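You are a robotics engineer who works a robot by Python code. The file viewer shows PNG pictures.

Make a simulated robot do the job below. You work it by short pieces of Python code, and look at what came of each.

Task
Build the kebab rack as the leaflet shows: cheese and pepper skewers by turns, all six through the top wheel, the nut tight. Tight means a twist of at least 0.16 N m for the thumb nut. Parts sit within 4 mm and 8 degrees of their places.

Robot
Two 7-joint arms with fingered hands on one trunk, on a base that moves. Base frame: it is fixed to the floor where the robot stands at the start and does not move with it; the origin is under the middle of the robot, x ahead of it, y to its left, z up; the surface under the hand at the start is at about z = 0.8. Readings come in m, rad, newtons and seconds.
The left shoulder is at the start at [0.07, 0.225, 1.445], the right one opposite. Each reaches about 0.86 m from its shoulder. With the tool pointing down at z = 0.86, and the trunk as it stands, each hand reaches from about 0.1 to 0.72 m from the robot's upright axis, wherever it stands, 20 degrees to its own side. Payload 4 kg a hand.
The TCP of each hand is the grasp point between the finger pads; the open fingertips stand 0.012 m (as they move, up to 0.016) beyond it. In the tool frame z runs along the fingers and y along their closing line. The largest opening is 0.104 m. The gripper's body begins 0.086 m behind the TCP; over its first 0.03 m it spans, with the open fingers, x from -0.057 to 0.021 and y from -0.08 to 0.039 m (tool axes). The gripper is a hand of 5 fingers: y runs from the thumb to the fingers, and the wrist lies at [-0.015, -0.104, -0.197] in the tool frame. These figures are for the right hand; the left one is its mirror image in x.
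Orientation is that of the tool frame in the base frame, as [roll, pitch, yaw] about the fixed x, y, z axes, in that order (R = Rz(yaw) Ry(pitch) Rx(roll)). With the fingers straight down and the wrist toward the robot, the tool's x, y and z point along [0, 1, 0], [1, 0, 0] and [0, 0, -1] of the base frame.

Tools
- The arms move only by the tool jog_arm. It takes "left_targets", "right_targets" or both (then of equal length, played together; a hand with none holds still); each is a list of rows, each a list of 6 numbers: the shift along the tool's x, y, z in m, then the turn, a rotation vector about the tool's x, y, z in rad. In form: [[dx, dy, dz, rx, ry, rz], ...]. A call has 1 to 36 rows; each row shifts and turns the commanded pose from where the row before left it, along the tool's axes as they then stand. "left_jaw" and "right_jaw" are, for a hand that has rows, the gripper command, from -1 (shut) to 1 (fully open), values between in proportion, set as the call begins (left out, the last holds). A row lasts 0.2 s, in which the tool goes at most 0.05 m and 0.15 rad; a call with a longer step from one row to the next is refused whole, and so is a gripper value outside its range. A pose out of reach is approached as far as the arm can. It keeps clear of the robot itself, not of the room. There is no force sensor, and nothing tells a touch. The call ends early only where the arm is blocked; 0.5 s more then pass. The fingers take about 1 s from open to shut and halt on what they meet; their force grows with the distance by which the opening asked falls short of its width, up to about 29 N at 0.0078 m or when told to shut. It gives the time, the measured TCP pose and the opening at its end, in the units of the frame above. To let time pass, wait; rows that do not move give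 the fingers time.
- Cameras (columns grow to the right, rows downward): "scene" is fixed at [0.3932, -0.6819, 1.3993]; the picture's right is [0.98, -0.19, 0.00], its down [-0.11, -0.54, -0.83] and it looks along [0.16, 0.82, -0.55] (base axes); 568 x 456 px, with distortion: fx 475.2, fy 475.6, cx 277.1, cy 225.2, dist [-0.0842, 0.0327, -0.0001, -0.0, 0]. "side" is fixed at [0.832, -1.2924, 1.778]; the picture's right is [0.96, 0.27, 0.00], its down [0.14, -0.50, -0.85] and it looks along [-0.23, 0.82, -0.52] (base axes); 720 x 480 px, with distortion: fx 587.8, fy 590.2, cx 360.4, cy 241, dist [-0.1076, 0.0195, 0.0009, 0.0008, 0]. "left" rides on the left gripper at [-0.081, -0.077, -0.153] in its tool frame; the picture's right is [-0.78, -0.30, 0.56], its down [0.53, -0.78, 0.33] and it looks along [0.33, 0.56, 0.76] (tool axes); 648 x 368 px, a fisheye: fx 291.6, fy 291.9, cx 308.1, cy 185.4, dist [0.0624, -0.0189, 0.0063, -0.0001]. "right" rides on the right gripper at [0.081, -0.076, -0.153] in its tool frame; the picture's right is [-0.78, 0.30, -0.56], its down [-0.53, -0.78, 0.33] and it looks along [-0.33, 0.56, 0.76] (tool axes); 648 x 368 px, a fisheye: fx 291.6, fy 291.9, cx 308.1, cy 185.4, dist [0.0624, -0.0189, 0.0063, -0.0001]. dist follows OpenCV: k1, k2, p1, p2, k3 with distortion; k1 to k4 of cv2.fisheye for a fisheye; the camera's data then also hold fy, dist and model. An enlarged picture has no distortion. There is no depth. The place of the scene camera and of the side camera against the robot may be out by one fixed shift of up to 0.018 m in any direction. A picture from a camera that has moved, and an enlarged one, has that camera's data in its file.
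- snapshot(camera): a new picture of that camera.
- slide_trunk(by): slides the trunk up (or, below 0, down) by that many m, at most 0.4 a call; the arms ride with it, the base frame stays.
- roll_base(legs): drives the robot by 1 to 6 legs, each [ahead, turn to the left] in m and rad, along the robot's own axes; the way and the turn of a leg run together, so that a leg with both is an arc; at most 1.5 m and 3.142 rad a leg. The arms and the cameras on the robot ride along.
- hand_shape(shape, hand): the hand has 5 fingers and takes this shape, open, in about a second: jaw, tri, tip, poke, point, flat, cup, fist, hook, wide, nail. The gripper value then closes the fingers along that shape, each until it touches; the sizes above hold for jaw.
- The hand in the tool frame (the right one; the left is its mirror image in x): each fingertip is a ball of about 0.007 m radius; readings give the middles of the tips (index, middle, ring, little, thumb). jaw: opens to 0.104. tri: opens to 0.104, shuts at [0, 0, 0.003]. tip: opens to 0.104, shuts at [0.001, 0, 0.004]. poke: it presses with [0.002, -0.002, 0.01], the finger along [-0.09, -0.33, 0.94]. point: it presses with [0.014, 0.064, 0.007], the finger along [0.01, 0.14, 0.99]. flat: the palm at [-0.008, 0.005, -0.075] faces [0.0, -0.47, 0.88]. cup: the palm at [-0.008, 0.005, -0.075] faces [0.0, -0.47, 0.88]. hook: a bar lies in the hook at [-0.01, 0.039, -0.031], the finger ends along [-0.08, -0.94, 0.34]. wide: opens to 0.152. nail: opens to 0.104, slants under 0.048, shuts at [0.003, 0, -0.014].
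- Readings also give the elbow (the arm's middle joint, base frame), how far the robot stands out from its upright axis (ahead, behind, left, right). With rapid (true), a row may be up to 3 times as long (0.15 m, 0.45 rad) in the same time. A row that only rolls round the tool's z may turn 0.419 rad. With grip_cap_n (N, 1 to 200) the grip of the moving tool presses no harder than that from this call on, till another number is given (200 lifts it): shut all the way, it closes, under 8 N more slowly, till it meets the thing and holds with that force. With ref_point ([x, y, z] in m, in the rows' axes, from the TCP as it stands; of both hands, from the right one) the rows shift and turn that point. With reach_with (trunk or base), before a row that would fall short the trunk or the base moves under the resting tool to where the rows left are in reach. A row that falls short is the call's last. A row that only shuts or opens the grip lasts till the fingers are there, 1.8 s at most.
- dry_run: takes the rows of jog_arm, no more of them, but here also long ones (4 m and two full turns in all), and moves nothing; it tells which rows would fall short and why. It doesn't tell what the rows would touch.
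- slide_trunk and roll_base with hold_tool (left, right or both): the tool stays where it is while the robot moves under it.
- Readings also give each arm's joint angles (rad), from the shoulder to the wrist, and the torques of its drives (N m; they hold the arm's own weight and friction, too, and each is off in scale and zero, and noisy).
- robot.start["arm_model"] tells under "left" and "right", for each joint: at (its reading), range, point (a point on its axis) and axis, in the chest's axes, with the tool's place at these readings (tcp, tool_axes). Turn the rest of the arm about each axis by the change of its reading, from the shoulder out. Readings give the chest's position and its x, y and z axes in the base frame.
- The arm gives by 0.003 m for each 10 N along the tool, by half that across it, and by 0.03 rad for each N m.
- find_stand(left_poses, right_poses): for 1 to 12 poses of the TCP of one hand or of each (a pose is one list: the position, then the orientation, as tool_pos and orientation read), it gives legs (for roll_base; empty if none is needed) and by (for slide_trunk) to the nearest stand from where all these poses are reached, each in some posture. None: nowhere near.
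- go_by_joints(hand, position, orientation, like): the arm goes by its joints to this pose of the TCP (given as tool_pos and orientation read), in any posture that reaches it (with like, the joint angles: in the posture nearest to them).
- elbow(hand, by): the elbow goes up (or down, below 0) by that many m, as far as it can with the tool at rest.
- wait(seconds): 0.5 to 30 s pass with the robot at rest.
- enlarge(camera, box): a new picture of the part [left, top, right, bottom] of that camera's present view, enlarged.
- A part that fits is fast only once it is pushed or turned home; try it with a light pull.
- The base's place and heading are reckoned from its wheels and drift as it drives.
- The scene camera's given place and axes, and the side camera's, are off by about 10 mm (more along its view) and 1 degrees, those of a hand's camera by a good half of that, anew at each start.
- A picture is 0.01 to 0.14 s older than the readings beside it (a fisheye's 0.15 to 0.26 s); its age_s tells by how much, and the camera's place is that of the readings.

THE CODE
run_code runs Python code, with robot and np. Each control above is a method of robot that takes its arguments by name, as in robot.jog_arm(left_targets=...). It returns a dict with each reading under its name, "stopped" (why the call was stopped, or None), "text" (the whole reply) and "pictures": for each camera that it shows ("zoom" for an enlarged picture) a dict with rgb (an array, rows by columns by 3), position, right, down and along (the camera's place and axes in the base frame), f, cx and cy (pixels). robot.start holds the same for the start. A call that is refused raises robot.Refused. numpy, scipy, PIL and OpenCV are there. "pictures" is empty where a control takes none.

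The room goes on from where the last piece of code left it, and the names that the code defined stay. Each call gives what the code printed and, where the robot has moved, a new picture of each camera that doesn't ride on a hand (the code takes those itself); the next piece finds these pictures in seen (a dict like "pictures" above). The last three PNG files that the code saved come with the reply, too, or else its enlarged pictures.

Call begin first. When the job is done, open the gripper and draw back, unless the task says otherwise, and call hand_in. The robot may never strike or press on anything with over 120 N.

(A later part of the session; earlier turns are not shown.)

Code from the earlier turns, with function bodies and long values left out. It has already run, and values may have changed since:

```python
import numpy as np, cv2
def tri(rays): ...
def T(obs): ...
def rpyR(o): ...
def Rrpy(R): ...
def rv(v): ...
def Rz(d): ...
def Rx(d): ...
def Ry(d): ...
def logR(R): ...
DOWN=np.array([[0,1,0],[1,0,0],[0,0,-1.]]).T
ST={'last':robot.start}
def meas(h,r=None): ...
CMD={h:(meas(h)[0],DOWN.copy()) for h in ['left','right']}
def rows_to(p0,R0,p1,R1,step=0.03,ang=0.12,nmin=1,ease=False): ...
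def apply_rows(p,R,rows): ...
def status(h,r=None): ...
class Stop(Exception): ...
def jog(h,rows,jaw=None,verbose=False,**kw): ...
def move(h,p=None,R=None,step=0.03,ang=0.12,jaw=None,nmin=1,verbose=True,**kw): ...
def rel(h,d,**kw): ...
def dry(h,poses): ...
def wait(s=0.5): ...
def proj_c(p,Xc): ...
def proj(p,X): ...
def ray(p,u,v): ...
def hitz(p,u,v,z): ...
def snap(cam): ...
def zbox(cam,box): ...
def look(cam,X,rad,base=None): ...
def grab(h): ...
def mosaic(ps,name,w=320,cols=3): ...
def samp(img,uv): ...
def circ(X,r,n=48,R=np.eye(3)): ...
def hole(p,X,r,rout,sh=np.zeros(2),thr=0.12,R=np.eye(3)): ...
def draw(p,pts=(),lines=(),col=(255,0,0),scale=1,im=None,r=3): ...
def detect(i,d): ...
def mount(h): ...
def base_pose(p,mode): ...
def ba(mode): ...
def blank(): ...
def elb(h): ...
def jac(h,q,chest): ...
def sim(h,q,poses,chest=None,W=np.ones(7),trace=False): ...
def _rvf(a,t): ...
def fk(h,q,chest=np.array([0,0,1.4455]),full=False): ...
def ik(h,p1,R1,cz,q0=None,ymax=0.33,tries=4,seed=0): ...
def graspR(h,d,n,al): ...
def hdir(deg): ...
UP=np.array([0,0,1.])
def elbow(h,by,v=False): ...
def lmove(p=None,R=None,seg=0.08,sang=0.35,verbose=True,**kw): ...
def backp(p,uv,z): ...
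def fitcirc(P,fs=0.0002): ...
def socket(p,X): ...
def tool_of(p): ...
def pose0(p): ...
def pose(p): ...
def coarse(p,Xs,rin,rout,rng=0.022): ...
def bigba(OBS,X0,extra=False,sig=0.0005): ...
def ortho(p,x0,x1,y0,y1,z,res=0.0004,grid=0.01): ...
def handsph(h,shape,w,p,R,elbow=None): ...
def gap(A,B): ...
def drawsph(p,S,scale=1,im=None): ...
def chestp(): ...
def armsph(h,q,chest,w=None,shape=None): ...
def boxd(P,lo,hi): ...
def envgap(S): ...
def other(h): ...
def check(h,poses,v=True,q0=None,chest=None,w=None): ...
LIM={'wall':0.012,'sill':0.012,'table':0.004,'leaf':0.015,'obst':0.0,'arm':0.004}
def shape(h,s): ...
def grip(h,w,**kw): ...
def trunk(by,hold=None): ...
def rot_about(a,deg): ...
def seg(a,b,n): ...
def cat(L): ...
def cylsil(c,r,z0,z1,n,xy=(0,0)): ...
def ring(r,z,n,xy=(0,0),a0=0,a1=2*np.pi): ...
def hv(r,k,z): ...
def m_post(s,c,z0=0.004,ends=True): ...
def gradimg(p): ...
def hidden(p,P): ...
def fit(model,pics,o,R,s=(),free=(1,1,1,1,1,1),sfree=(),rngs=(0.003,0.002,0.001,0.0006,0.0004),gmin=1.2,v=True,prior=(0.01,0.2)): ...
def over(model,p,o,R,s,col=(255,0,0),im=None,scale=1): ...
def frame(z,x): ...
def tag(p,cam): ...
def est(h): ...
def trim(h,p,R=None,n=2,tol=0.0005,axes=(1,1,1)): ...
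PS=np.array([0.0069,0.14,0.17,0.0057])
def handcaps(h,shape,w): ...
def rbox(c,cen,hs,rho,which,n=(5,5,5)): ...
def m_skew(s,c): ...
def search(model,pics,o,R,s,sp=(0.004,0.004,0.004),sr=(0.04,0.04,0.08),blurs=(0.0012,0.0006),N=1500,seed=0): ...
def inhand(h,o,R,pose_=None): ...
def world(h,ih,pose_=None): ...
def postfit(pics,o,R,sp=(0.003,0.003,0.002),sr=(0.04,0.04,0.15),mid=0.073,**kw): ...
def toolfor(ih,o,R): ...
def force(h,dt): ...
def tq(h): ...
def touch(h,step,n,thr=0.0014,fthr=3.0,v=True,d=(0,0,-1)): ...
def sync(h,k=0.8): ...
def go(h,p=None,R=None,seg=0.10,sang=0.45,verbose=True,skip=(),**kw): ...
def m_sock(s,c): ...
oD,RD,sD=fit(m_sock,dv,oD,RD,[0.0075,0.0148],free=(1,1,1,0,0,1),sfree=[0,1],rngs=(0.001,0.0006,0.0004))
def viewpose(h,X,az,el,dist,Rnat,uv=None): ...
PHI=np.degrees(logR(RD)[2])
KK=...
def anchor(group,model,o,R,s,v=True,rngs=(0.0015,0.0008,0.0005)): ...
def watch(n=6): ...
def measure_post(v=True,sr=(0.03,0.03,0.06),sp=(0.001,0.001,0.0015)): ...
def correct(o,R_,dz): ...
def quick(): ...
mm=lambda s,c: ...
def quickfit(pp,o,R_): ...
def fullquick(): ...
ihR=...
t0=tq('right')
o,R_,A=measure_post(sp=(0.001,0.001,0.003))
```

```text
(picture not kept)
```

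```python
rel('right',[0,0,0.003],verbose=False); grip('right',0.035); wait()
move('right',CMD['right'][0]-0.06*CMD['right'][1][:,2]+[0,0,0.01],step=0.012)
go('right',CMD['right'][0]+[0.0,-0.08,0.08]); wait()
c=oD+[0,0,0.07]
A=[look('left',c,0.1),look('left',oD,0.035),look('side',c,0.13),look('scene',c,0.13)]
anchor([A[1]],m_sock,oD,RD,sD); A[0]['pose']=A[1]['pose']
for p in A: p['mask']=lambda P:P[:,2]>oD[2]+0.001
oPost,RPost=postfit(A,oD-[0,0,0.03],Rz(PHI),mid=0.104,sr=(0.01,0.01,0.02),sp=(0.001,0.001,0.001)); print(oPost-oD,np.degrees(logR(RPost)))
s_=np.linspace(0,1,30); POSTS=(oD+np.outer(s_,[0,0,0.14]),np.where(s_*0.14<0.11,0.007,0.0035))
DISH=(np.vstack([circ(oD-[0,0,0.02],0.074,60),circ(oD-[0,0,0.008],0.007,8)]),np.r_[np.full(60,0.005),np.full(8,0.009)])
OBST=(np.vstack([POSTS[0],DISH[0]]),np.r_[POSTS[1],DISH[1]])
LW=np.array([0.476,0.235,0.83]); WV=[]
go('left',[0.57,0.05,0.96],Rz(-25)@DOWN)
for p,R2 in [([0.55,0.20,0.92],Rz(-30)@DOWN),([0.52,0.26,0.90],DOWN),([0.50,0.25,0.90],Rz(25)@DOWN)]:
    go('left',p,R2); wait(); WV.append(look('left',LW,0.065))
WV+=[look('scene',LW,0.08),look('side',LW,0.1)]
mosaic(WV,'a.png',400,3)
```

```text
right t=499.5 p=[ 0.4562 -0.265   0.9244] err_mm=[ 0.6 -2.2 -0.3] rot_deg=[-0.25  0.02  0.16] w=0.0340 q=[-0.48  0.49 -0.04  1.82  0.28  0.21  1.7 ]
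right t=501.2 p=[ 0.4543 -0.3457  1.0024] err_mm=[-1.3 -2.9 -2.3] rot_deg=[-0.22  0.1   0.22] w=0.0340 q=[-0.62  0.74  0.17  1.96  0.42  0.16  1.84] elbow [-0.054, -0.4526, 1.0876] out [0.619, 0.27, 0.351, 0.523]
anchor left [-0.49  0.17 -0.33]
fit ['66/117:0.20', '33/117:0.14', '74/129:0.08', '67/117:0.15']
[ 0.0001  0.0006 -0.0291] [ 0.0183  0.005  -8.156 ]
left t=507.3 p=[0.5696 0.0503 0.9601] err_mm=[-0.4  0.3  0.1] rot_deg=[-0.45 -0.02  0.03] w=0.0372 q=[ 0.58  0.24 -0.62  1.72  0.39 -1.41  0.26] elbow [0.2594, 0.2946, 1.0319] out [0.633, 0.27, 0.362, 0.522]
left t=514.4 p=[0.5513 0.2    0.9187] err_mm=[ 1.3 -0.  -1.3] rot_deg=[ 0.24 -0.04 -0.18] w=0.0372 q=[ 0.3   0.23 -0.08  1.76  0.51 -1.44 -0.35] elbow [0.1827, 0.2997, 0.9962] out [0.613, 0.27, 0.359, 0.522]
left t=518.5 p=[0.5215 0.2611 0.8993] err_mm=[ 1.5  1.1 -0.7] rot_deg=[-0.17  0.15  0.13] w=0.0372 q=[ 0.13  0.23 -0.02  1.91  0.2  -1.38  0.1 ] elbow [0.1306, 0.302, 0.9816] out [0.583, 0.27, 0.36, 0.522]
left t=519.0 p=[0.5216 0.2611 0.8992] err_mm=[ 1.6  1.1 -0.8] rot_deg=[-0.06  0.26  0.13] w=0.0372 q=[ 0.13  0.23 -0.02  1.91  0.2  -1.38  0.09] elbow [0.1306, 0.302, 0.9816] out [0.583, 0.27, 0.36, 0.522]
sim left: short 0.0 margin [1.24 0.45 2.51 0.53 2.62 0.52 2.55] q [ 0.08  0.05 -0.05  1.98 -0.24 -1.49  0.45] elbow [0.117 0.24  0.968] {'wall': 50, 'sill': 10, 'table': 87, 'leaf': 361, 'obst': 336, 'arm': 313}
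Traceback (most recent call last):
  File "code65", line 16, in <module>
    go('left',p,R2); wait(); WV.append(look('left',LW,0.065))
    ~~^^^^^^^^^^^^^
  File "code52", line 17, in go
    if bad or sh>0.003: print(status(h),elb(h)); check(h,[(pt,Rt)]); blank(); raise Stop(f'{h} segment {i}/{n} not run: {bad} short {sh:.4f}')
                                                                              ^^^^^^^^^^^^^^^^^^^^^^^^^^^^^^^^^^^^^^^^^^^^^^^^^^^^^^^^^^^^^^^^
Stop: left segment 1/1 not run: {'sill': 0.01} short 0.0000
at 519 s; pictures: scene, side, a.png
```

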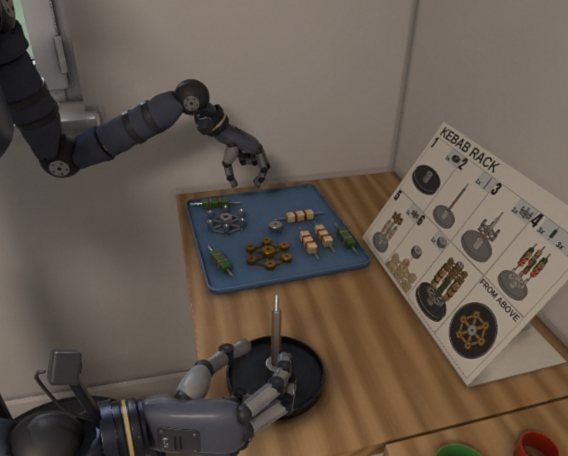

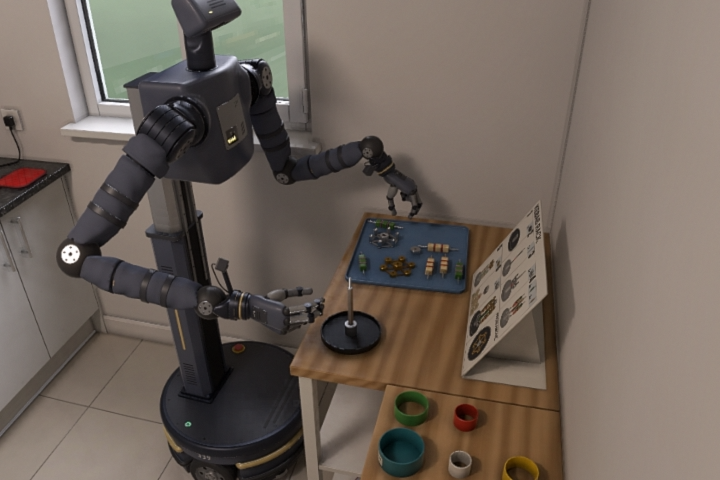

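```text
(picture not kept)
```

```python
def go(h,p=None,R=None,seg=0.10,sang=0.45,verbose=True,skip=(),**kw):
    p0,R0=CMD[h]; p1=p0 if p is None else np.array(p,float); R1=R0 if R is None else R
    if h=='left': seg=min(seg,0.06)
    w=logR(R0.T@R1); n=max(1,int(np.ceil(np.linalg.norm(p1-p0)/seg)),int(np.ceil(np.linalg.norm(w)/sang)))
    for i in range(1,n+1):
        pt,Rt=p0+(p1-p0)*i/n,R0@rv(w*i/n)
        for k in range(5):
            sh,G,q,tr=check(h,[(pt,Rt)],False)
            if h=='right' or min(G['wall'],G['sill'])>0.03 or tr[-1][1][1]<0.27: break
            e0=ST['last']['left_elbow'][1]; elbow(h,-0.02)
            if ST['last']['left_elbow'][1]>e0-0.002: sh,G,q,tr=check(h,[(pt,Rt)],False); break
        S=armsph(h,ST['last'][h+'_joint angles'],chestp()); G0=envgap(S); G0['arm']=1
        bad={k:round(float(G[k]),4) for k in G if G[k]<min(LIM[k],G0[k]-0.0005) and k not in skip}
        if bad or sh>0.003: print(status(h),elb(h)); check(h,[(pt,Rt)]); blank(); raise Stop(f'{h} segment {i}/{n} not run: {bad} short {sh:.4f}')
        move(h,pt,Rt,verbose=False,**kw)
    if verbose: print(status(h),elb(h))
go('left',[0.50,0.25,0.90],Rz(25)@DOWN); wait(); WV.append(look('left',LW,0.065))
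WV+=[look('scene',LW,0.08),look('side',LW,0.1)]
def m_low(s,c):
    "origin: hub top; local x to a hex corner. s: hex corner r, hub r, cup ring r, cup outer r, cup top z, cup mouth r, bottom z"
    L=[seg(hv(s[0],k,0)*0.85+hv(s[0],k+1,0)*0.15,hv(s[0],k,0)*0.15+hv(s[0],k+1,0)*0.85,4) for k in range(6)]+[ring(s[1],0,24)]
    for k in range(6):
        xy=hv(s[2],k+.5,0)[:2]; L+=[ring(s[3],s[4],10,xy),ring(s[5],s[4],8,xy)]
    return cat(L)
sL=np.array([0.0073,0.014,0.042,0.006,0.0,0.0042,-0.025])
oL,RL=search(m_low,WV,LW,Rz(-5),sL,sp=(0.003,0.003,0.003),sr=(0,0,0.15))
oL,RL,sL=fit(m_low,WV,oL,RL,sL,free=(1,1,1,0,0,1),sfree=[0,1,2,3,4,5],rngs=(0.0015,0.001,0.0006,0.0005)); print(oL,np.degrees(logR(RL)),sL)
mosaic([over(m_low,p,oL,RL,sL) for p in [WV[0],WV[2],WV[3]]],'a.png',520,3)
```

```text
left t=520.3 p=[0.5004 0.2513 0.8986] err_mm=[ 0.4  1.3 -1.4] rot_deg=[ 0.06 -0.26  0.05] w=0.0372 q=[ 0.1   0.23 -0.18  1.98 -0.14 -1.52  0.64] elbow [0.1221, 0.2971, 0.9773] out [0.556, 0.27, 0.359, 0.522]
fit ['116/156:0.19', '63/156:0.23', '127/156:0.08', '128/156:0.11', '93/156:0.21']
[0.4704 0.2377 0.8267] [ 0.      0.     -5.3343] [ 0.0073  0.0135  0.0418  0.0059  0.0018  0.0042 -0.025 ]
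at 521 s; pictures: scene, side, a.png
```

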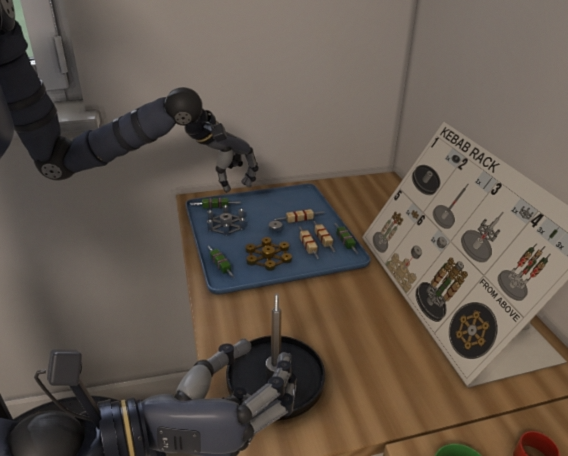

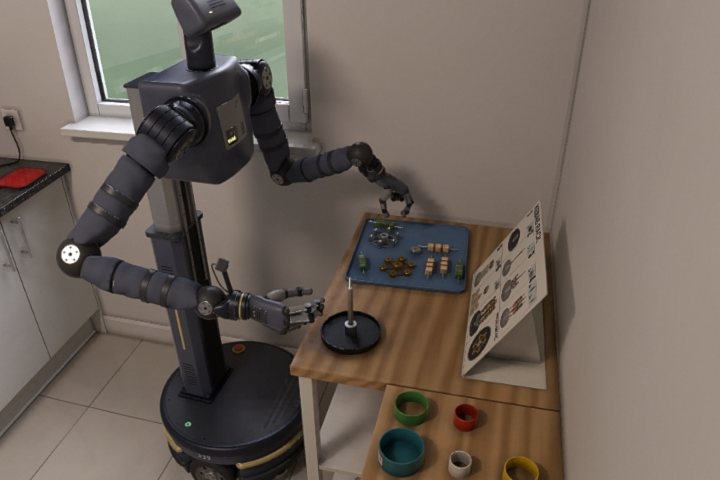

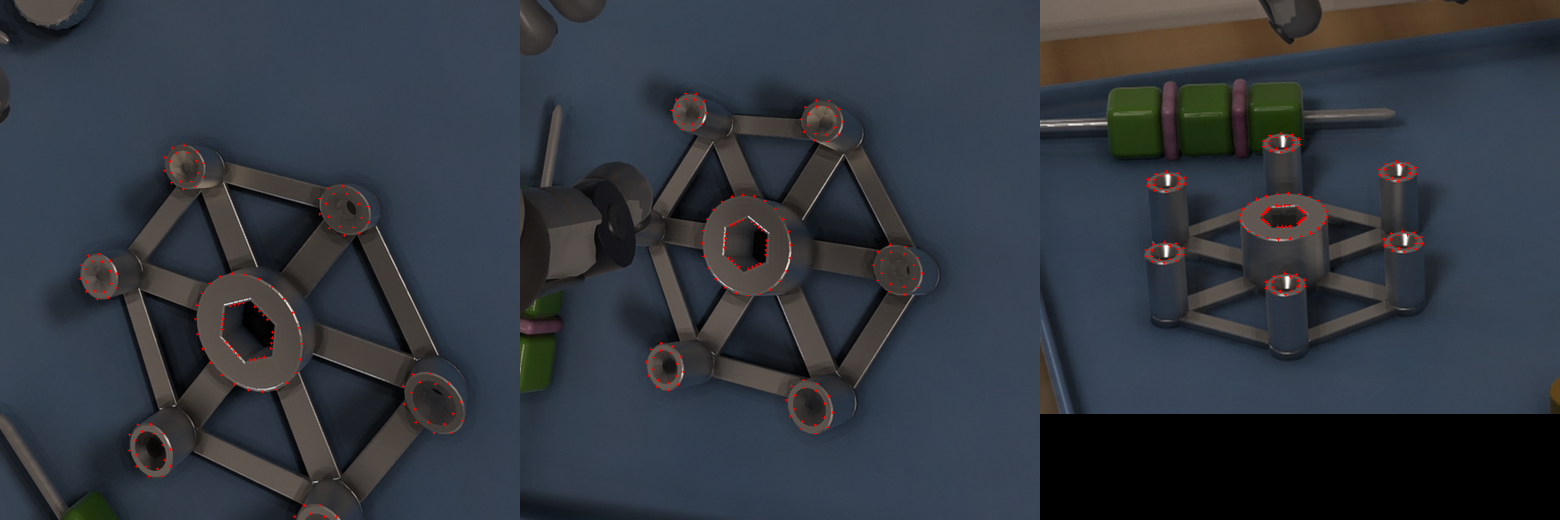

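```python
def cyl_d(P,xy,r,z0,z1):
    dr=np.hypot(P[:,0]-xy[0],P[:,1]-xy[1])-r; dz=np.maximum(P[:,2]-z1,z0-P[:,2]); return np.where((dr<0)&(dz<0),np.maximum(dr,dz),np.hypot(np.maximum(dr,0),np.maximum(dz,0)))
for shp in ['tip','tri']:
  for tau in [22,28,34]:
    for dep in [0.006,0.009]:
      s=''
      for th in [0,10,20,30,40,50]:
        R_=graspR('left',UP,hdir(90),90-tau); p=np.array([0,0,-dep])-0.0035*R_[:,2]; out=[]
        for w in [0.025,0.034]:
            P,r=handsph('left',shp,w,p,R_); out.append(min((cyl_d(P,hv(0.042,k+th/60,0),0.006,-0.022,0.002)-r).min() for k in range(6)))
        s+=f" {th}:{out[0]*1000:.0f}/{out[1]*1000:.0f}"
      P,r=handsph('left',shp,0.025,p,R_); m=P[:,2]>0.02
      print(shp,tau,dep,s,'post',round((cyl_d(P[m],[0,0],0.007,0,0.12)-r[m]).min()*1000,1))
blank()
```

```text
tip 22 0.006  0:-1/-4 10:0/-2 20:3/1 30:4/3 40:0/-1 50:-1/-3 post 7.2
tip 22 0.009  0:-3/-6 10:-2/-4 20:2/0 30:2/1 40:-1/-3 50:-2/-5 post 7.7
tip 28 0.006  0:-0/-4 10:-0/-3 20:2/0 30:2/1 40:-1/-3 50:-1/-4 post 10.7
tip 28 0.009  0:-2/-6 10:-2/-5 20:0/-1 30:-0/-1 40:-3/-5 50:-3/-6 post 11.9
tip 34 0.006  0:-1/-4 10:-1/-4 20:0/-1 30:0/-1 40:-2/-4 50:-2/-4 post 14.9
tip 34 0.009  0:-3/-5 10:-3/-6 20:-3/-3 30:-2/-3 40:-4/-6 50:-3/-7 post 16.7
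tri 22 0.006  0:1/-3 10:-4/-6 20:-7/-9 30:-7/-7 40:-2/-1 50:-1/-3 post 8.2
tri 22 0.009  0:-1/-4 10:-4/-6 20:-9/-10 30:-8/-8 40:-3/-3 50:-2/-5 post 8.2
tri 28 0.006  0:1/-2 10:-3/-6 20:-8/-10 30:-8/-8 40:-3/-3 50:-1/-4 post 17.2
tri 28 0.009  0:-1/-4 10:-3/-6 20:-9/-11 30:-9/-9 40:-5/-5 50:-3/-6 post 17.2
tri 34 0.006  0:-1/-2 10:-3/-5 20:-9/-10 30:-9/-10 40:-5/-4 50:-2/-4 post 20.3
tri 34 0.009  0:-3/-4 10:-3/-5 20:-9/-12 30:-10/-10 40:-6/-6 50:-3/-7 post 21.8
at 521 s; pictures: a.png
```

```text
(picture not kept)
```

```python
go('left',[0.56,0.12,0.93],Rz(25)@DOWN); trunk(0.09)
shape('left','tip'); grip('left',0.036,grip_cap_n=7)
YW=np.degrees(logR(RL)[2])
TAU=22
RgW=graspR('left',UP,hdir(YW+60+90+2),90-TAU); pgW=oL-[0,0,0.0075]-0.0035*RgW[:,2]
ihW=inhand('left',oL,RL,(pgW,RgW))
for k in range(6):
    pT,RT=toolfor(ihW,oD+[0,0,0.022],Rz(-8.4+60*k)); a=np.degrees(np.arctan2(-RT[1,2],-RT[0,2]))
    if 60<a<110: KW=k; break
print(a,pT)
path=[(pgW+[0,0,0.06],RgW),(pgW,RgW),(pgW+[0,0,0.08],RgW),([0.52,0.02,1.0],RT),(pT+[0,0,0.165],RT),(pT,RT)]
for n in [2,6]: _=check('left',path[:n])
print(dry('left',path)['text'][:300]); blank()
```

```text
left t=523.5 p=[0.5591 0.1215 0.9282] err_mm=[-0.9  1.5 -1.8] rot_deg=[ 0.09 -0.19 -0.01] w=0.0372 q=[ 0.48  0.2  -0.64  1.74 -0.12 -1.68  1.  ] elbow [0.237, 0.276, 1.0128] out [0.615, 0.27, 0.346, 0.522]
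chest [0.0006, -0.0003, 1.3839] None
left t=525.2 p=[0.5587 0.1207 1.0178] err_mm=[-1.3  0.7 -2.2] rot_deg=[-0.04 -0.18 -0.06] w=0.0372 q=[ 0.48  0.2  -0.64  1.74 -0.12 -1.68  1.  ] elbow [0.2349, 0.2762, 1.1028] out [0.615, 0.27, 0.347, 0.52]
right t=525.2 p=[ 0.4527 -0.3454  1.0924] err_mm=[-2.9 -2.6 -2.3] rot_deg=[-0.21 -0.02  0.05] w=0.0340 q=[-0.62  0.73  0.17  1.95  0.37  0.17  1.88] elbow [-0.0533, -0.4491, 1.1752] out [0.615, 0.27, 0.347, 0.52]
83.60000000000002 [ 0.4972 -0.2142  0.8555]
sim left: short 0.0 margin [1.05 0.61 1.94 0.65 2.43 0.34 1.23] q [-0.09  0.31 -0.41  1.62 -0.44 -1.04  1.77] elbow [0.059 0.317 1.067] {'wall': 14, 'sill': -13, 'table': 11, 'leaf': 251, 'obst': 273, 'arm': 313}
sim left: short 0.0 margin [1.05 0.15 1.54 0.56 2.43 0.34 1.23] q [ 0.48 -0.25 -1.02  0.92 -0.1  -0.72  1.18] elbow [0.226 0.128 1.109] {'wall': -3, 'sill': -19, 'table': 21, 'leaf': 229, 'obst': 7, 'arm': 71}
every row is in reach
left fingertips at the last pose, as now bent (base frame): [[0.52, -0.217, 0.851], [0.494, -0.186, 0.894], [0.493, -0.168, 0.896], [0.494, -0.155, 0.898], [0.469, -0.211, 0.852]]
at 528 s; pictures: scene, side, a.png
```

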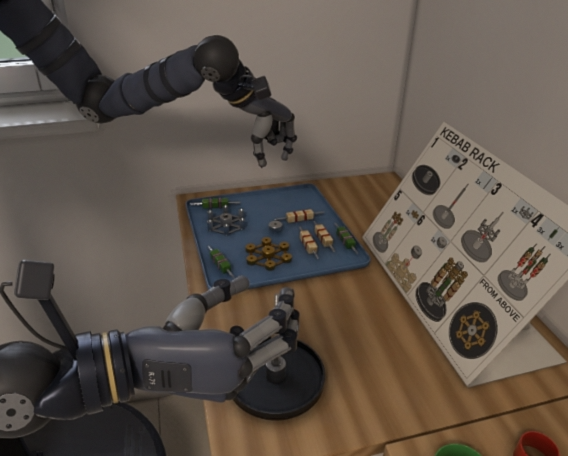

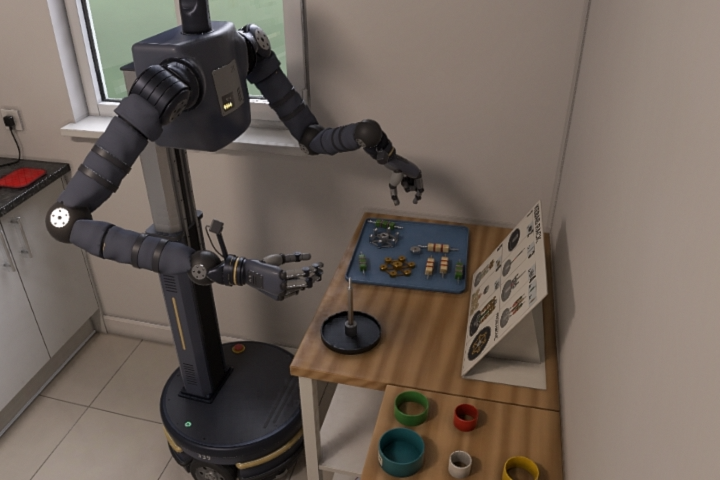

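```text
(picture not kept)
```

```python
go('right',[0.46,-0.38,0.99]); sync('right')
trunk(0.06,'left')
go('left',[0.50,0.19,0.93],RgW); wait(); sync('left'); go('left',pgW+[0,0,0.035]); wait()
A=[look('left',oL,0.065),look('scene',oL,0.08),look('side',oL,0.1)]
o,R_,_=fit(m_low,A,oL,RL,sL,free=(1,1,1,0,0,1),rngs=(0.002,0.001,0.0006)); print(o-oL,np.degrees(logR(R_))[2])
assert np.linalg.norm(o-oL)<0.003
pgW=pgW+(o-oL)*[0.7,0.7,0]
go('left',pgW+[0,0,0.016],step=0.008); trim('left',pgW+[0,0,0.016],RgW)
print(touch('left',0.004,4,fthr=1.5))
A=[look('left',oL,0.05),look('scene',oL,0.07),look('side',oL,0.1)]
o,R_,_=fit(m_low,A,o,R_,sL,free=(1,1,1,0,0,1),rngs=(0.002,0.001,0.0006)); ihW=inhand('left',o,R_); print(o-oL,ihW[0]-ihW[1][:,2]*0.0075)
mosaic(A,'a.png',500,3)
```

```text
right t=529.5 p=[ 0.4592 -0.3826  0.9888] err_mm=[-0.8 -2.6 -1.2] rot_deg=[-0.13 -0.11  0.22] w=0.0340 q=[-0.43  0.74 -0.06  1.51  0.34  0.49  1.9 ] elbow [-0.0112, -0.4467, 1.1539] out [0.608, 0.27, 0.347, 0.521]
chest [-0.0004, -0.0004, 1.4445] None
left t=531.0 p=[0.5588 0.121  1.0177] err_mm=[-1.2  1.  -2.3] rot_deg=[-0.04 -0.18 -0.06] w=0.0359 q=[ 0.42  0.2  -0.66  1.63 -0.16 -1.52  1.06] elbow [0.2196, 0.2775, 1.1501] out [0.609, 0.27, 0.35, 0.523]
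right t=531.0 p=[ 0.4592 -0.3822  1.0478] err_mm=[ 0.  -0.4 -1.3] rot_deg=[-0.28 -0.05  0.22] w=0.0340 q=[-0.43  0.75 -0.07  1.52  0.36  0.48  1.89] elbow [-0.0146, -0.4464, 1.2136] out [0.609, 0.27, 0.35, 0.523]
left t=533.8 p=[0.4977 0.1922 0.9291] err_mm=[-2.3  2.2 -0.9] rot_deg=[0.21 0.27 0.08] w=0.0359 q=[ 0.01  0.24 -0.47  1.68 -0.44 -1.22  1.72] elbow [0.0927, 0.2901, 1.1231] out [0.526, 0.27, 0.363, 0.522]
left t=536.1 p=[0.4702 0.2386 0.8577] err_mm=[0.9 0.2 0.2] rot_deg=[0.33 0.26 0.01] w=0.0359 q=[-0.06  0.3  -0.45  1.52 -0.47 -0.98  1.84] elbow [0.0664, 0.316, 1.1258] out [0.498, 0.27, 0.388, 0.522]
fit ['68/156:0.23', '111/156:0.14', '102/156:0.14']
[ 0.0001  0.0016 -0.0008] -5.123012987229915
left t=537.5 p=[0.4706 0.2394 0.8368] err_mm=[ 1.2 -0.1 -1.7] rot_deg=[0.33 0.26 0.01] w=0.0359 q=[-0.05  0.28 -0.45  1.44 -0.5  -0.93  1.87] elbow [0.0728, 0.3113, 1.1243] out [0.498, 0.27, 0.382, 0.522]
trim left left over mm [-0.   0.2 -0. ]
p [0.4679 0.2397 0.8345] lag -0.0 F [0.1 0.6 0. ] M [-0.08 -0.04 -0.08]
p [0.4695 0.2384 0.8312] lag 0.7 F [0.6 0.5 0.2] M [-0.11  0.1  -0.07]
p [0.4693 0.2384 0.8278] lag 1.3 F [ 0.5 -0.1 -0.4] M [ 0.05 -0.03  0.05]
p [0.4693 0.2382 0.8228] lag 0.3 F [-0.   0.6  0.4] M [-0.09 -0.05 -0.08]
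False
fit ['94/156:0.11', '94/156:0.14', '74/156:0.22']
[-0.      0.0002 -0.    ] [0.0004 0.0004 0.0037]
at 545 s; pictures: scene, side, a.png
```

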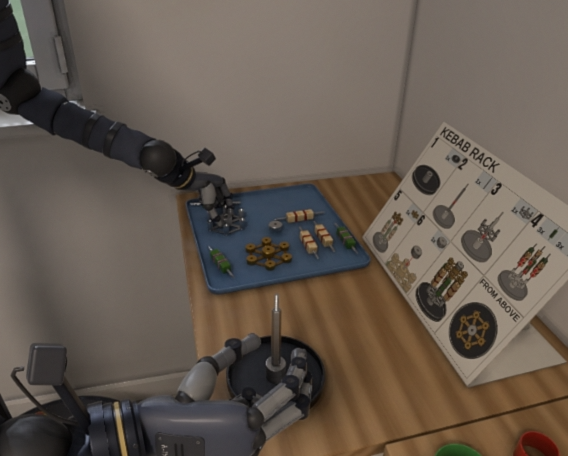

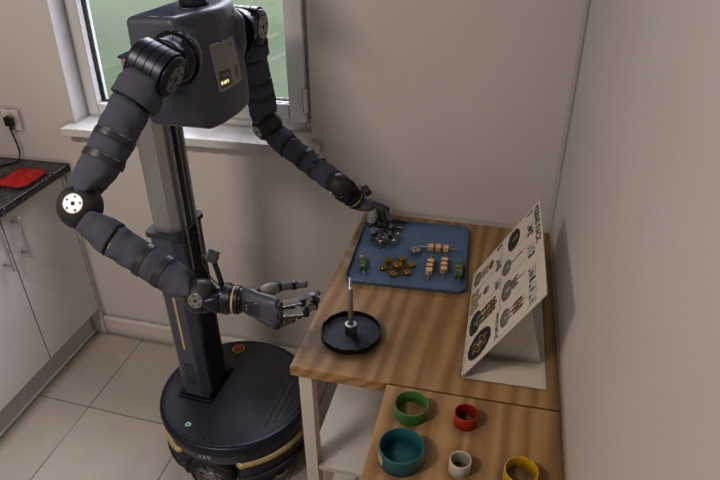

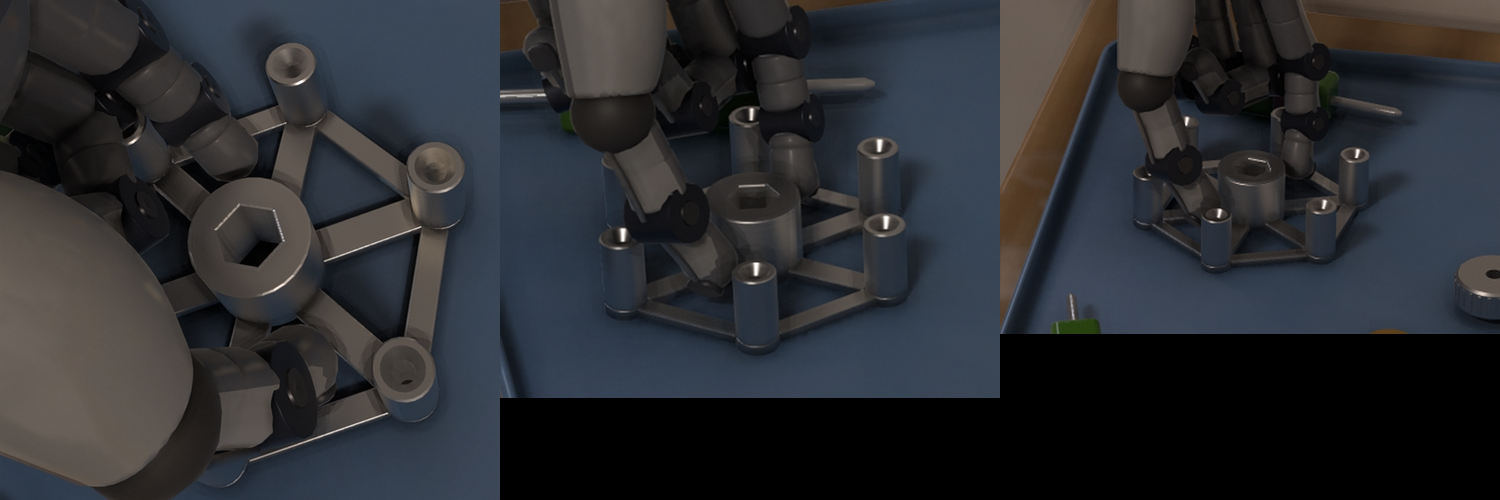

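```python
t0=tq('left')
grip('left',0,grip_cap_n=6); jog('left',[[0]*6]*2,jaw=-1,grip_cap_n=9); wait(); print(ST['last']['left_width'],np.array(ST['last']['left_fingertips'])[[0,4]])
rel('left',[0,0,0.012],step=0.004); wait(1); print(force('left',tq('left')-t0).round(1),np.array(ST['last']['left_fingertips'])[[0,4]])
def wheelfit(model,s,A,o,R,sp=(0.001,0.001,0.0015),sr=(0.04,0.04,0.04),v=True):
    o,R=search(model,A,o,R,s,sp=sp,sr=sr); o,R,_=fit(model,A,o,R,s,rngs=(0.001,0.0006,0.0005),v=v); return o,R
c=world('left',ihW)[0]
A=[look('left',c,0.06),look('scene',c,0.07),look('side',c,0.1)]
o,R_=wheelfit(m_low,sL,A,*world('left',ihW)); ihW=inhand('left',o,R_); print(o,np.degrees(logR(R_)),ihW[0]-ihW[1][:,2]*0.0075)
mosaic([over(m_low,p,o,R_,sL) for p in A[:2]],'a.png',500,2)
```

```text
0.0201 [[-0.0013  0.0154  0.0032]
 [-0.0012 -0.016   0.0017]]
left t=548.5 p=[0.4689 0.2402 0.8351] err_mm=[ 0.5  0.6 -0.7] rot_deg=[-0.16  0.09 -0.06] w=0.0158 q=[-0.06  0.28 -0.44  1.43 -0.5  -0.91  1.88]
[ 0.5 -0.5  0.1  0.  -0.   0. ] [[-0.0026  0.0027  0.0044]
 [ 0.0001 -0.007   0.0034]]
fit ['28/156:0.19', '63/156:0.19', '37/156:0.27']
[0.459  0.2422 0.8297] [ 1.1204 -0.9707 -7.5158] [ 0.0147 -0.0026  0.0081]
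at 550 s; pictures: scene, side, a.png
```

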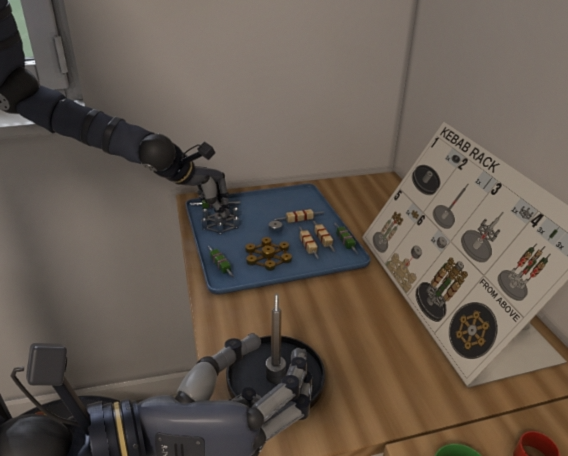

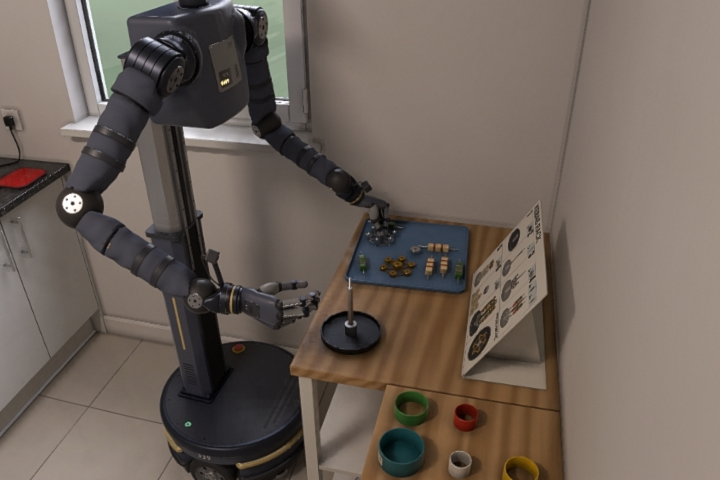

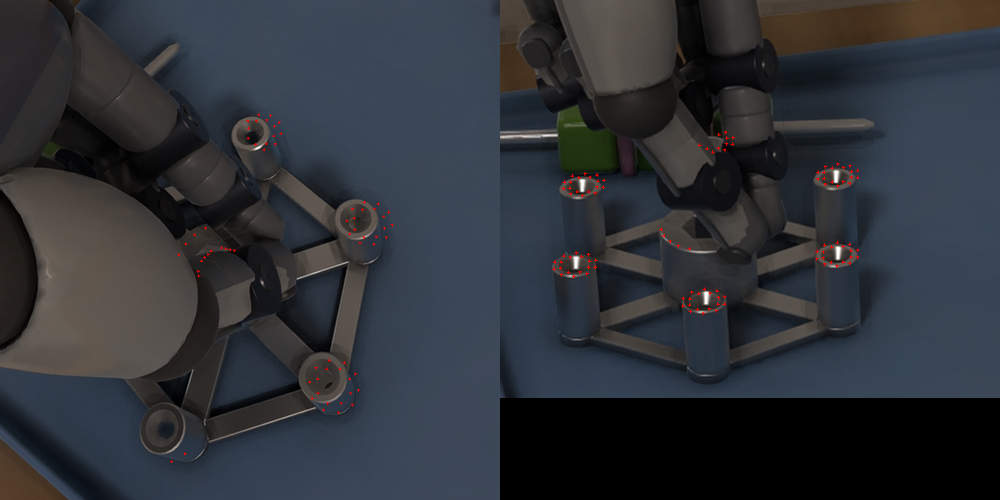

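```python
rel('left',[0,0,0.012],step=0.004,verbose=False); rel('left',[0,0,0.03],verbose=False); shape('left','tri'); grip('left',0.030,grip_cap_n=7); wait()
c=np.array([0.456,0.243,0.8267])
A=[look('left',c,0.065),look('scene',c,0.08),look('side',c,0.1)]
oL,RL=search(m_low,A,c,Rz(-6),sL,sp=(0.003,0.003,0.0003),sr=(0,0,0.12)); oL,RL,_=fit(m_low,A,oL,RL,sL,free=(1,1,1,0,0,1),rngs=(0.001,0.0006)); YW=np.degrees(logR(RL)[2]); print(oL,YW)
mosaic([over(m_low,p,oL,RL,sL) for p in A[:2]],'a.png',450,2)
for tau in [20,24]:
    for dep in [0.0055,0.007]:
      s=''
      for th in [-18,-14,-10,-6,-3,0,3]:
        R_=graspR('left',UP,hdir(90),90-tau); p=np.array([0,0,-dep])-0.0035*R_[:,2]; out=[]
        for w in [0.024,0.030]:
            P,r=handsph('left','tri',w,p,R_); dd=np.min([cyl_d(P,hv(0.042,k+th/60,0),0.006,-0.022,0.002)-r for k in range(6)],0); out+=[dd[P[:,0]<-0.012].min(),dd[P[:,0]>0.012].min()]
        s+=f" {th}:"+'/'.join(f'{o*1000:.0f}' for o in out)
      print(tau,dep,s)
```

```text
fit ['74/156:0.14', '107/156:0.15', '127/156:0.16']
[0.4585 0.2474 0.8261] -6.445736340893895
20 0.0055  -18:1/-0/-0/-0 -14:0/1/-1/-1 -10:0/1/-1/-1 -6:0/1/-2/-1 -3:1/1/-1/-1 0:1/2/-1/-0 3:2/1/-0/-1
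20 0.007  -18:0/-0/-2/-1 -14:-1/0/-2/-2 -10:-1/0/-3/-2 -6:-1/0/-2/-2 -3:-0/0/-2/-2 0:0/1/-2/-1 3:1/0/-1/-1
24 0.0055  -18:0/-1/-1/-0 -14:-0/1/-2/-0 -10:-0/1/-2/-1 -6:0/1/-2/-1 -3:1/1/-1/-1 0:1/2/-1/-0 3:2/1/0/-0
24 0.007  -18:-1/-2/-2/-1 -14:-1/1/-3/-1 -10:-1/0/-3/-2 -6:-1/0/-3/-2 -3:-0/0/-2/-2 0:1/1/-1/-2 3:1/1/-0/-1
at 555 s; pictures: scene, side, a.png
```

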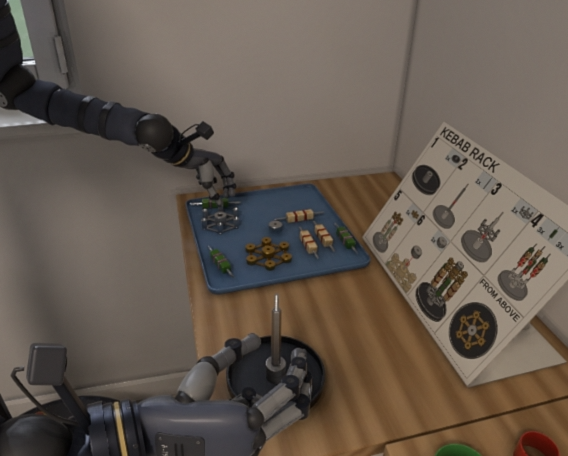

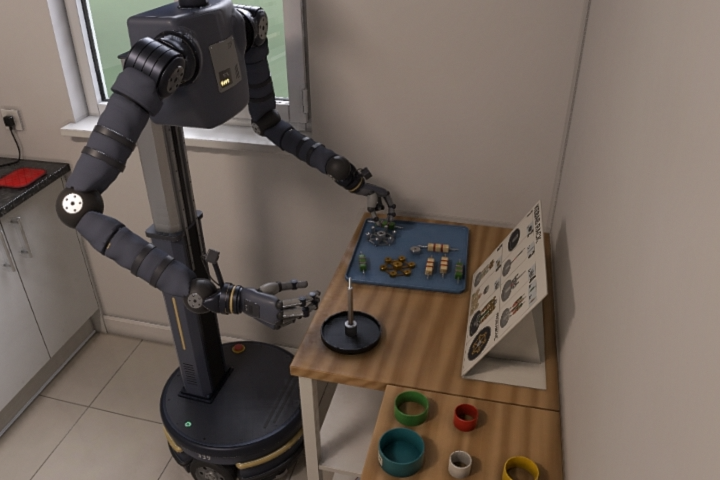

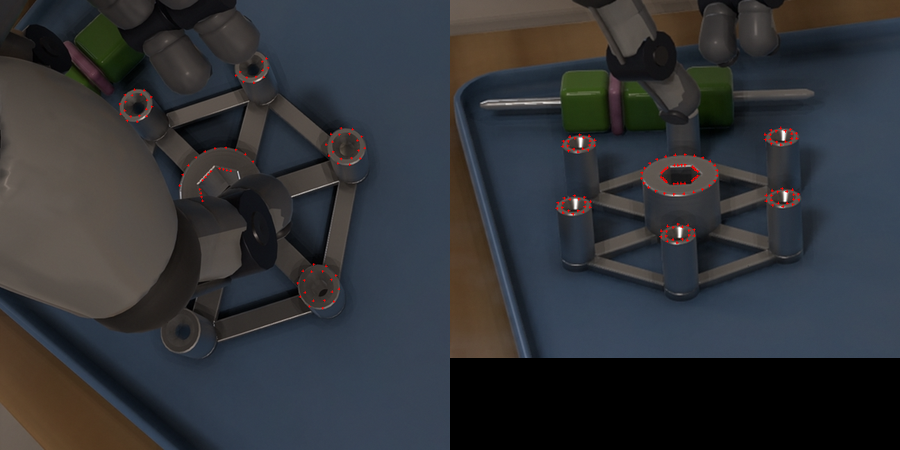

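```python
RgW=graspR('left',UP,hdir(YW+90-2.5+90),90-22); pgW=oL-[0,0,0.007]-0.0035*RgW[:,2]-0.0009*RgW[:,1]
ihW=inhand('left',oL,RL,(pgW,RgW))
for k in range(6):
    pT,RT=toolfor(ihW,oD+[0,0,0.022],Rz(-8.4+60*k)); a=np.degrees(np.arctan2(-RT[1,2],-RT[0,2]))
    if 30<a<130:
        print(k,a)
        for z in [0,0.165]: print('  ',ik('left',pT+[0,0,z],RT,1.37,tries=1))
grip('left',0.029); go('left',pgW+[0,0,0.035],RgW); go('left',pgW+[0,0,0.014],step=0.008); trim('left',pgW+[0,0,0.014],RgW)
A=[look('left',oL,0.05),look('scene',oL,0.07),look('side',oL,0.1)]
o,R_,_=fit(m_low,A,oL,RL,sL,free=(1,1,1,0,0,1),rngs=(0.002,0.001,0.0006)); print(o-oL,ST['last']['left_fingertips'])
assert np.linalg.norm(o-oL)<0.002
print(touch('left',0.002,7,fthr=2.0))
A=[look('left',oL,0.05),look('scene',oL,0.07),look('side',oL,0.1)]
o,R_,_=fit(m_low,A,o,R_,sL,free=(1,1,1,0,0,1),rngs=(0.002,0.001,0.0006)); ihW=inhand('left',o,R_); print(o-oL,ihW[0]-ihW[1][:,2]*0.007)
mosaic(A,'a.png',500,3)
```

```text
4 49.10000000000001
   (np.True_, array([ 0.8048, -0.1598, -1.3941,  0.7641,  1.0768, -0.5188,  0.2275]), array([0.3048, 0.153 , 1.149 ]), np.float64(0.24163921068847355))
   (np.True_, array([ 1.0506,  0.0086, -1.4012,  1.2906,  0.9716, -0.8345,  0.6747]), array([0.3579, 0.2081, 1.2089]), np.float64(0.40999206912916264))
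5 109.10000000000004
   (np.True_, array([ 0.626 , -0.2974, -1.3888,  0.8813, -0.1624, -1.0753,  1.9559]), array([0.2542, 0.1095, 1.1212]), np.float64(0.10400950467397235))
   (np.True_, array([ 0.929 , -0.1947, -1.4419,  1.3712,  0.1805, -1.5035,  1.9417]), array([0.3276, 0.1417, 1.1806]), np.float64(0.20675199396814323))
left t=556.7 p=[0.4567 0.2458 0.8564] err_mm=[-0.4 -0.9 -0.9] rot_deg=[-0.13  0.08 -0.31] w=0.0289 q=[-0.02  0.2  -0.47  1.46 -0.58 -1.29  2.18] elbow [0.084, 0.2802, 1.1197] out [0.493, 0.27, 0.353, 0.522]
left t=557.8 p=[0.4571 0.2472 0.8352] err_mm=[ 0.   0.5 -1.1] rot_deg=[-0.02  0.06 -0.21] w=0.0289 q=[ 0.02  0.22 -0.53  1.36 -0.56 -1.26  2.26] elbow [0.0953, 0.2892, 1.1219] out [0.493, 0.27, 0.362, 0.522]
trim left left over mm [-0.5 -1.   0.1]
fit ['57/156:0.26', '72/156:0.15', '65/156:0.19']
[ 0.0004  0.0003 -0.0001] [[-0.0082, 0.0211, 0.0041], [0.0082, 0.0212, 0.0041], [0.0251, -0.0064, -0.0545], [0.0357, -0.0075, -0.0618], [0.0001, -0.0233, 0.0037]]
p [0.4571 0.2469 0.834 ] lag -0.3 F [-0.4 -0.6  0.1] M [ 0.07 -0.08  0.03]
p [0.4564 0.2471 0.8324] lag 0.2 F [-0.2 -0.3  0.1] M [ 0.02 -0.03 -0.01]
p [0.4579 0.2479 0.8301] lag -0.1 F [-1.2 -0.5  1.2] M [-0.01 -0.1  -0.07]
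p [0.4573 0.248  0.8283] lag 0.0 F [-1.4 -0.3  1.5] M [-0.11 -0.09 -0.08]
p [0.4581 0.2466 0.8264] lag 0.2 F [-1.4 -0.4  1.8] M [-0.06 -0.09 -0.03]
p [0.4578 0.2476 0.8244] lag 0.1 F [-0.6  0.1  0.1] M [-0.09 -0.18 -0.11]
p [0.4595 0.2477 0.8219] lag -0.3 F [-0.2 -0.4  0.5] M [-0.02  0.01 -0.02]
False
fit ['46/156:0.17', '59/156:0.16', '74/156:0.16']
[ 0.0012  0.0012 -0.0005] [0.0012 0.0009 0.0031]
at 568 s; pictures: scene, side, a.png
```

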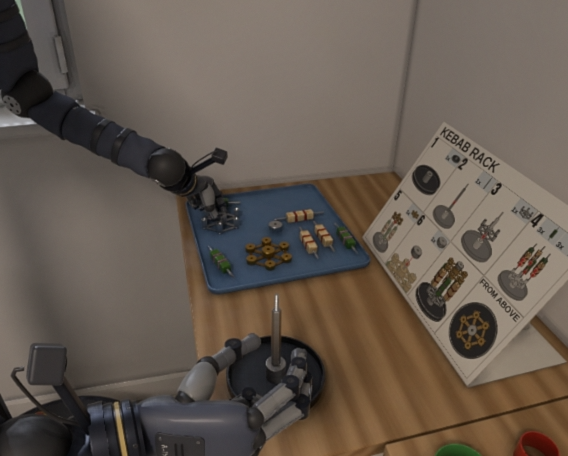

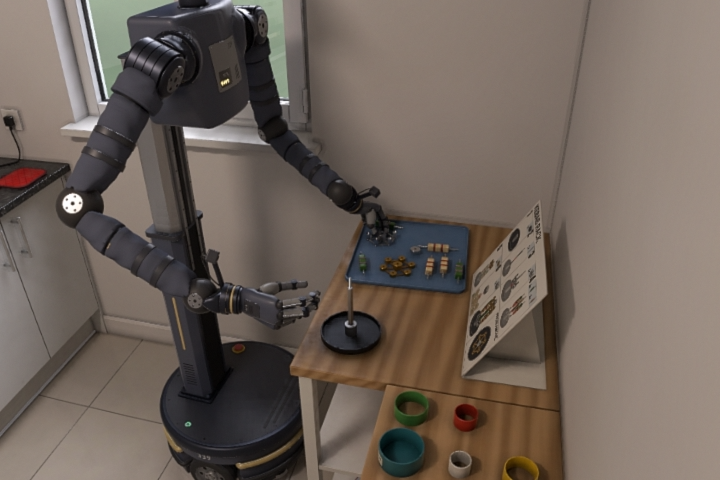

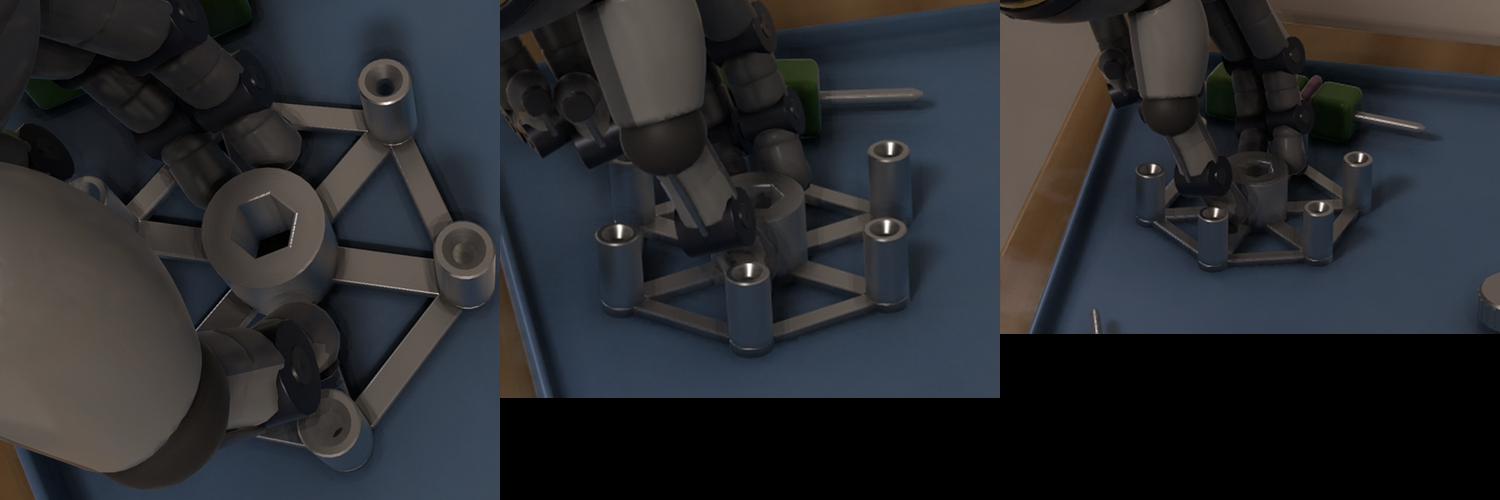

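```python
touch('left',0.0012,1,fthr=2.0); t0=tq('left')
def tips(h): return (np.array(ST['last'][h+'_fingertips'])[[0,1,4]].ravel()*1000).round(1)
grip('left',0,grip_cap_n=7); wait(); print(ST['last']['left_width'],tips('left'))
def lowfit(h,ih,v=True,cams=('scene','side'),sp=(0.0015,0.0015,0.0015),sr=(0.05,0.05,0.04)):
    c=world(h,ih)[0]; A=[look(h,c,0.06)]+[look(k,c,0.07 if k!='side' else 0.1) for k in cams]
    o,R_=wheelfit(m_low,sL,A,*world(h,ih),v=v,sp=sp,sr=sr); ih=inhand(h,o,R_); print('wheel',o,np.degrees(logR(R_)).round(1),'in hand',((ih[0]-ih[1][:,2]*0.007)*1000).round(1)); return o,R_,ih,A
o,R_,ihW,A=lowfit('left',ihW)
rel('left',[0,0,0.007],step=0.003,verbose=False); wait(1); print(force('left',tq('left')-t0).round(1),tips('left'))
o,R_,ihW,A=lowfit('left',ihW); wait(3); print(tips('left'))
o,R_,ihW,A=lowfit('left',ihW)
mosaic([over(m_low,p,o,R_,sL) for p in A[:2]],'a.png',500,2)
```

```text
p [0.4576 0.248  0.8205] lag -0.2 F [0.1 1.1 0.9] M [-0.18  0.07 -0.07]
0.02 [ -9.7  17.4   4.4   8.9  17.    3.9   0.2 -18.1   2.8]
fit ['99/156:0.11', '77/156:0.18', '79/156:0.14']
wheel [0.46   0.2469 0.826 ] [ 0.2  0.2 -9.5] in hand [-1.9 -0.8  2.3]
[-0.1 -0.5 -3.4  0.1 -0.1  0. ] [ -9.7  17.4   4.4   9.4  16.    4.    0.9 -16.6   3.7]
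fit ['66/156:0.22', '81/156:0.16', '89/156:0.18']
wheel [0.461  0.2466 0.8306] [ -1.   -1.1 -18.7] in hand [-2.2  0.3  6.7]
[ -9.7  17.4   4.4   9.4  16.    4.   -0.3 -17.1   2.8]
fit ['84/156:0.12', '73/156:0.22', '83/156:0.16']
wheel [0.4611 0.2466 0.8306] [ -1.1  -1.  -17.4] in hand [-2.3  0.4  6.7]
at 577 s; pictures: scene, side, a.png
```

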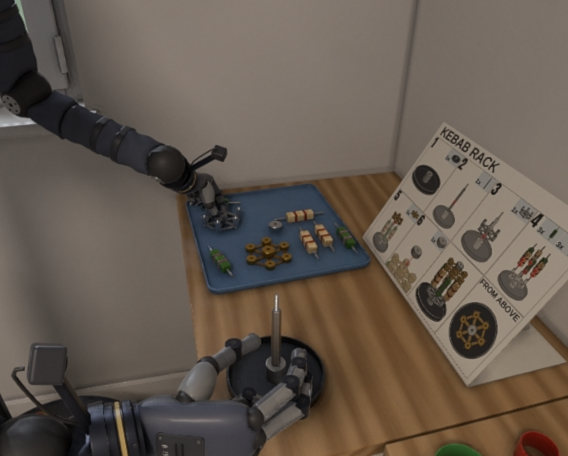

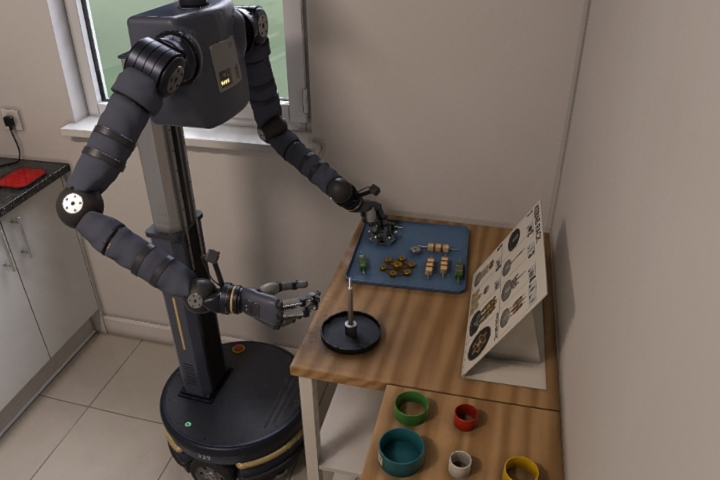

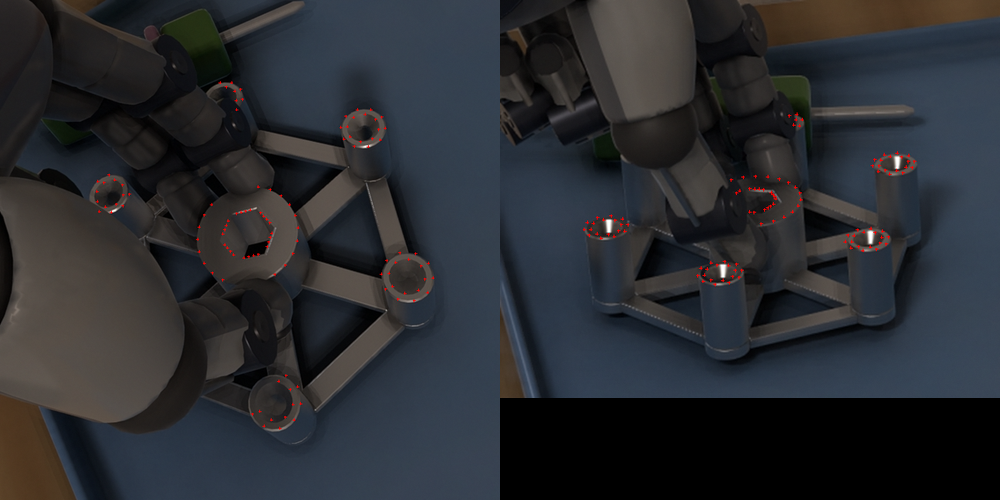

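```python
rel('left',[0,0,-0.0055],step=0.002,verbose=False); wait()
grip('left',0.0265); wait(); print(tips('left'))
o,R_,ihW,A=lowfit('left',ihW,sr=(0.02,0.02,0.05))
pg2=o-[0,0,0.0105]-0.0035*RgW[:,2]-0.0009*RgW[:,1]; pe=est('left')[0]; print(pg2-pe)
rel('left',(pg2-pe)*[1,1,0],verbose=False)
n=int(round((pe[2]-pg2[2])/0.0015)); print(touch('left',0.0015,n,fthr=4.0,thr=0.002))
o,R_,ihW,A=lowfit('left',inhand('left',o,R_),sr=(0.02,0.02,0.05))
mosaic([over(m_low,p,o,R_,sL) for p in A[:2]],'a.png',500,2)
```

```text
[ -9.5  21.6   4.4   8.4  20.1   4.1   0.5 -20.7   3.5]
fit ['106/156:0.09', '69/156:0.21', '83/156:0.18']
wheel [0.4622 0.2471 0.8262] [  0.2   0.2 -17.3] in hand [-3.1 -0.   4.5]
[ 0.0031 -0.0014 -0.0033]
p [0.4613 0.2451 0.8221] lag 0.0 F [ 0.4 -0.1 -0.4] M [ 0.06 -0.    0.08]
p [0.4606 0.2458 0.819 ] lag -1.5 F [ 0.6  0.4 -0.4] M [-0.01  0.04  0.04]
False
fit ['92/156:0.12', '64/156:0.17', '92/156:0.13']
wheel [0.4623 0.2458 0.8269] [ -0.1   0.  -17.2] in hand [-1.8  0.3 -0.2]
at 583 s; pictures: scene, side, a.png
```

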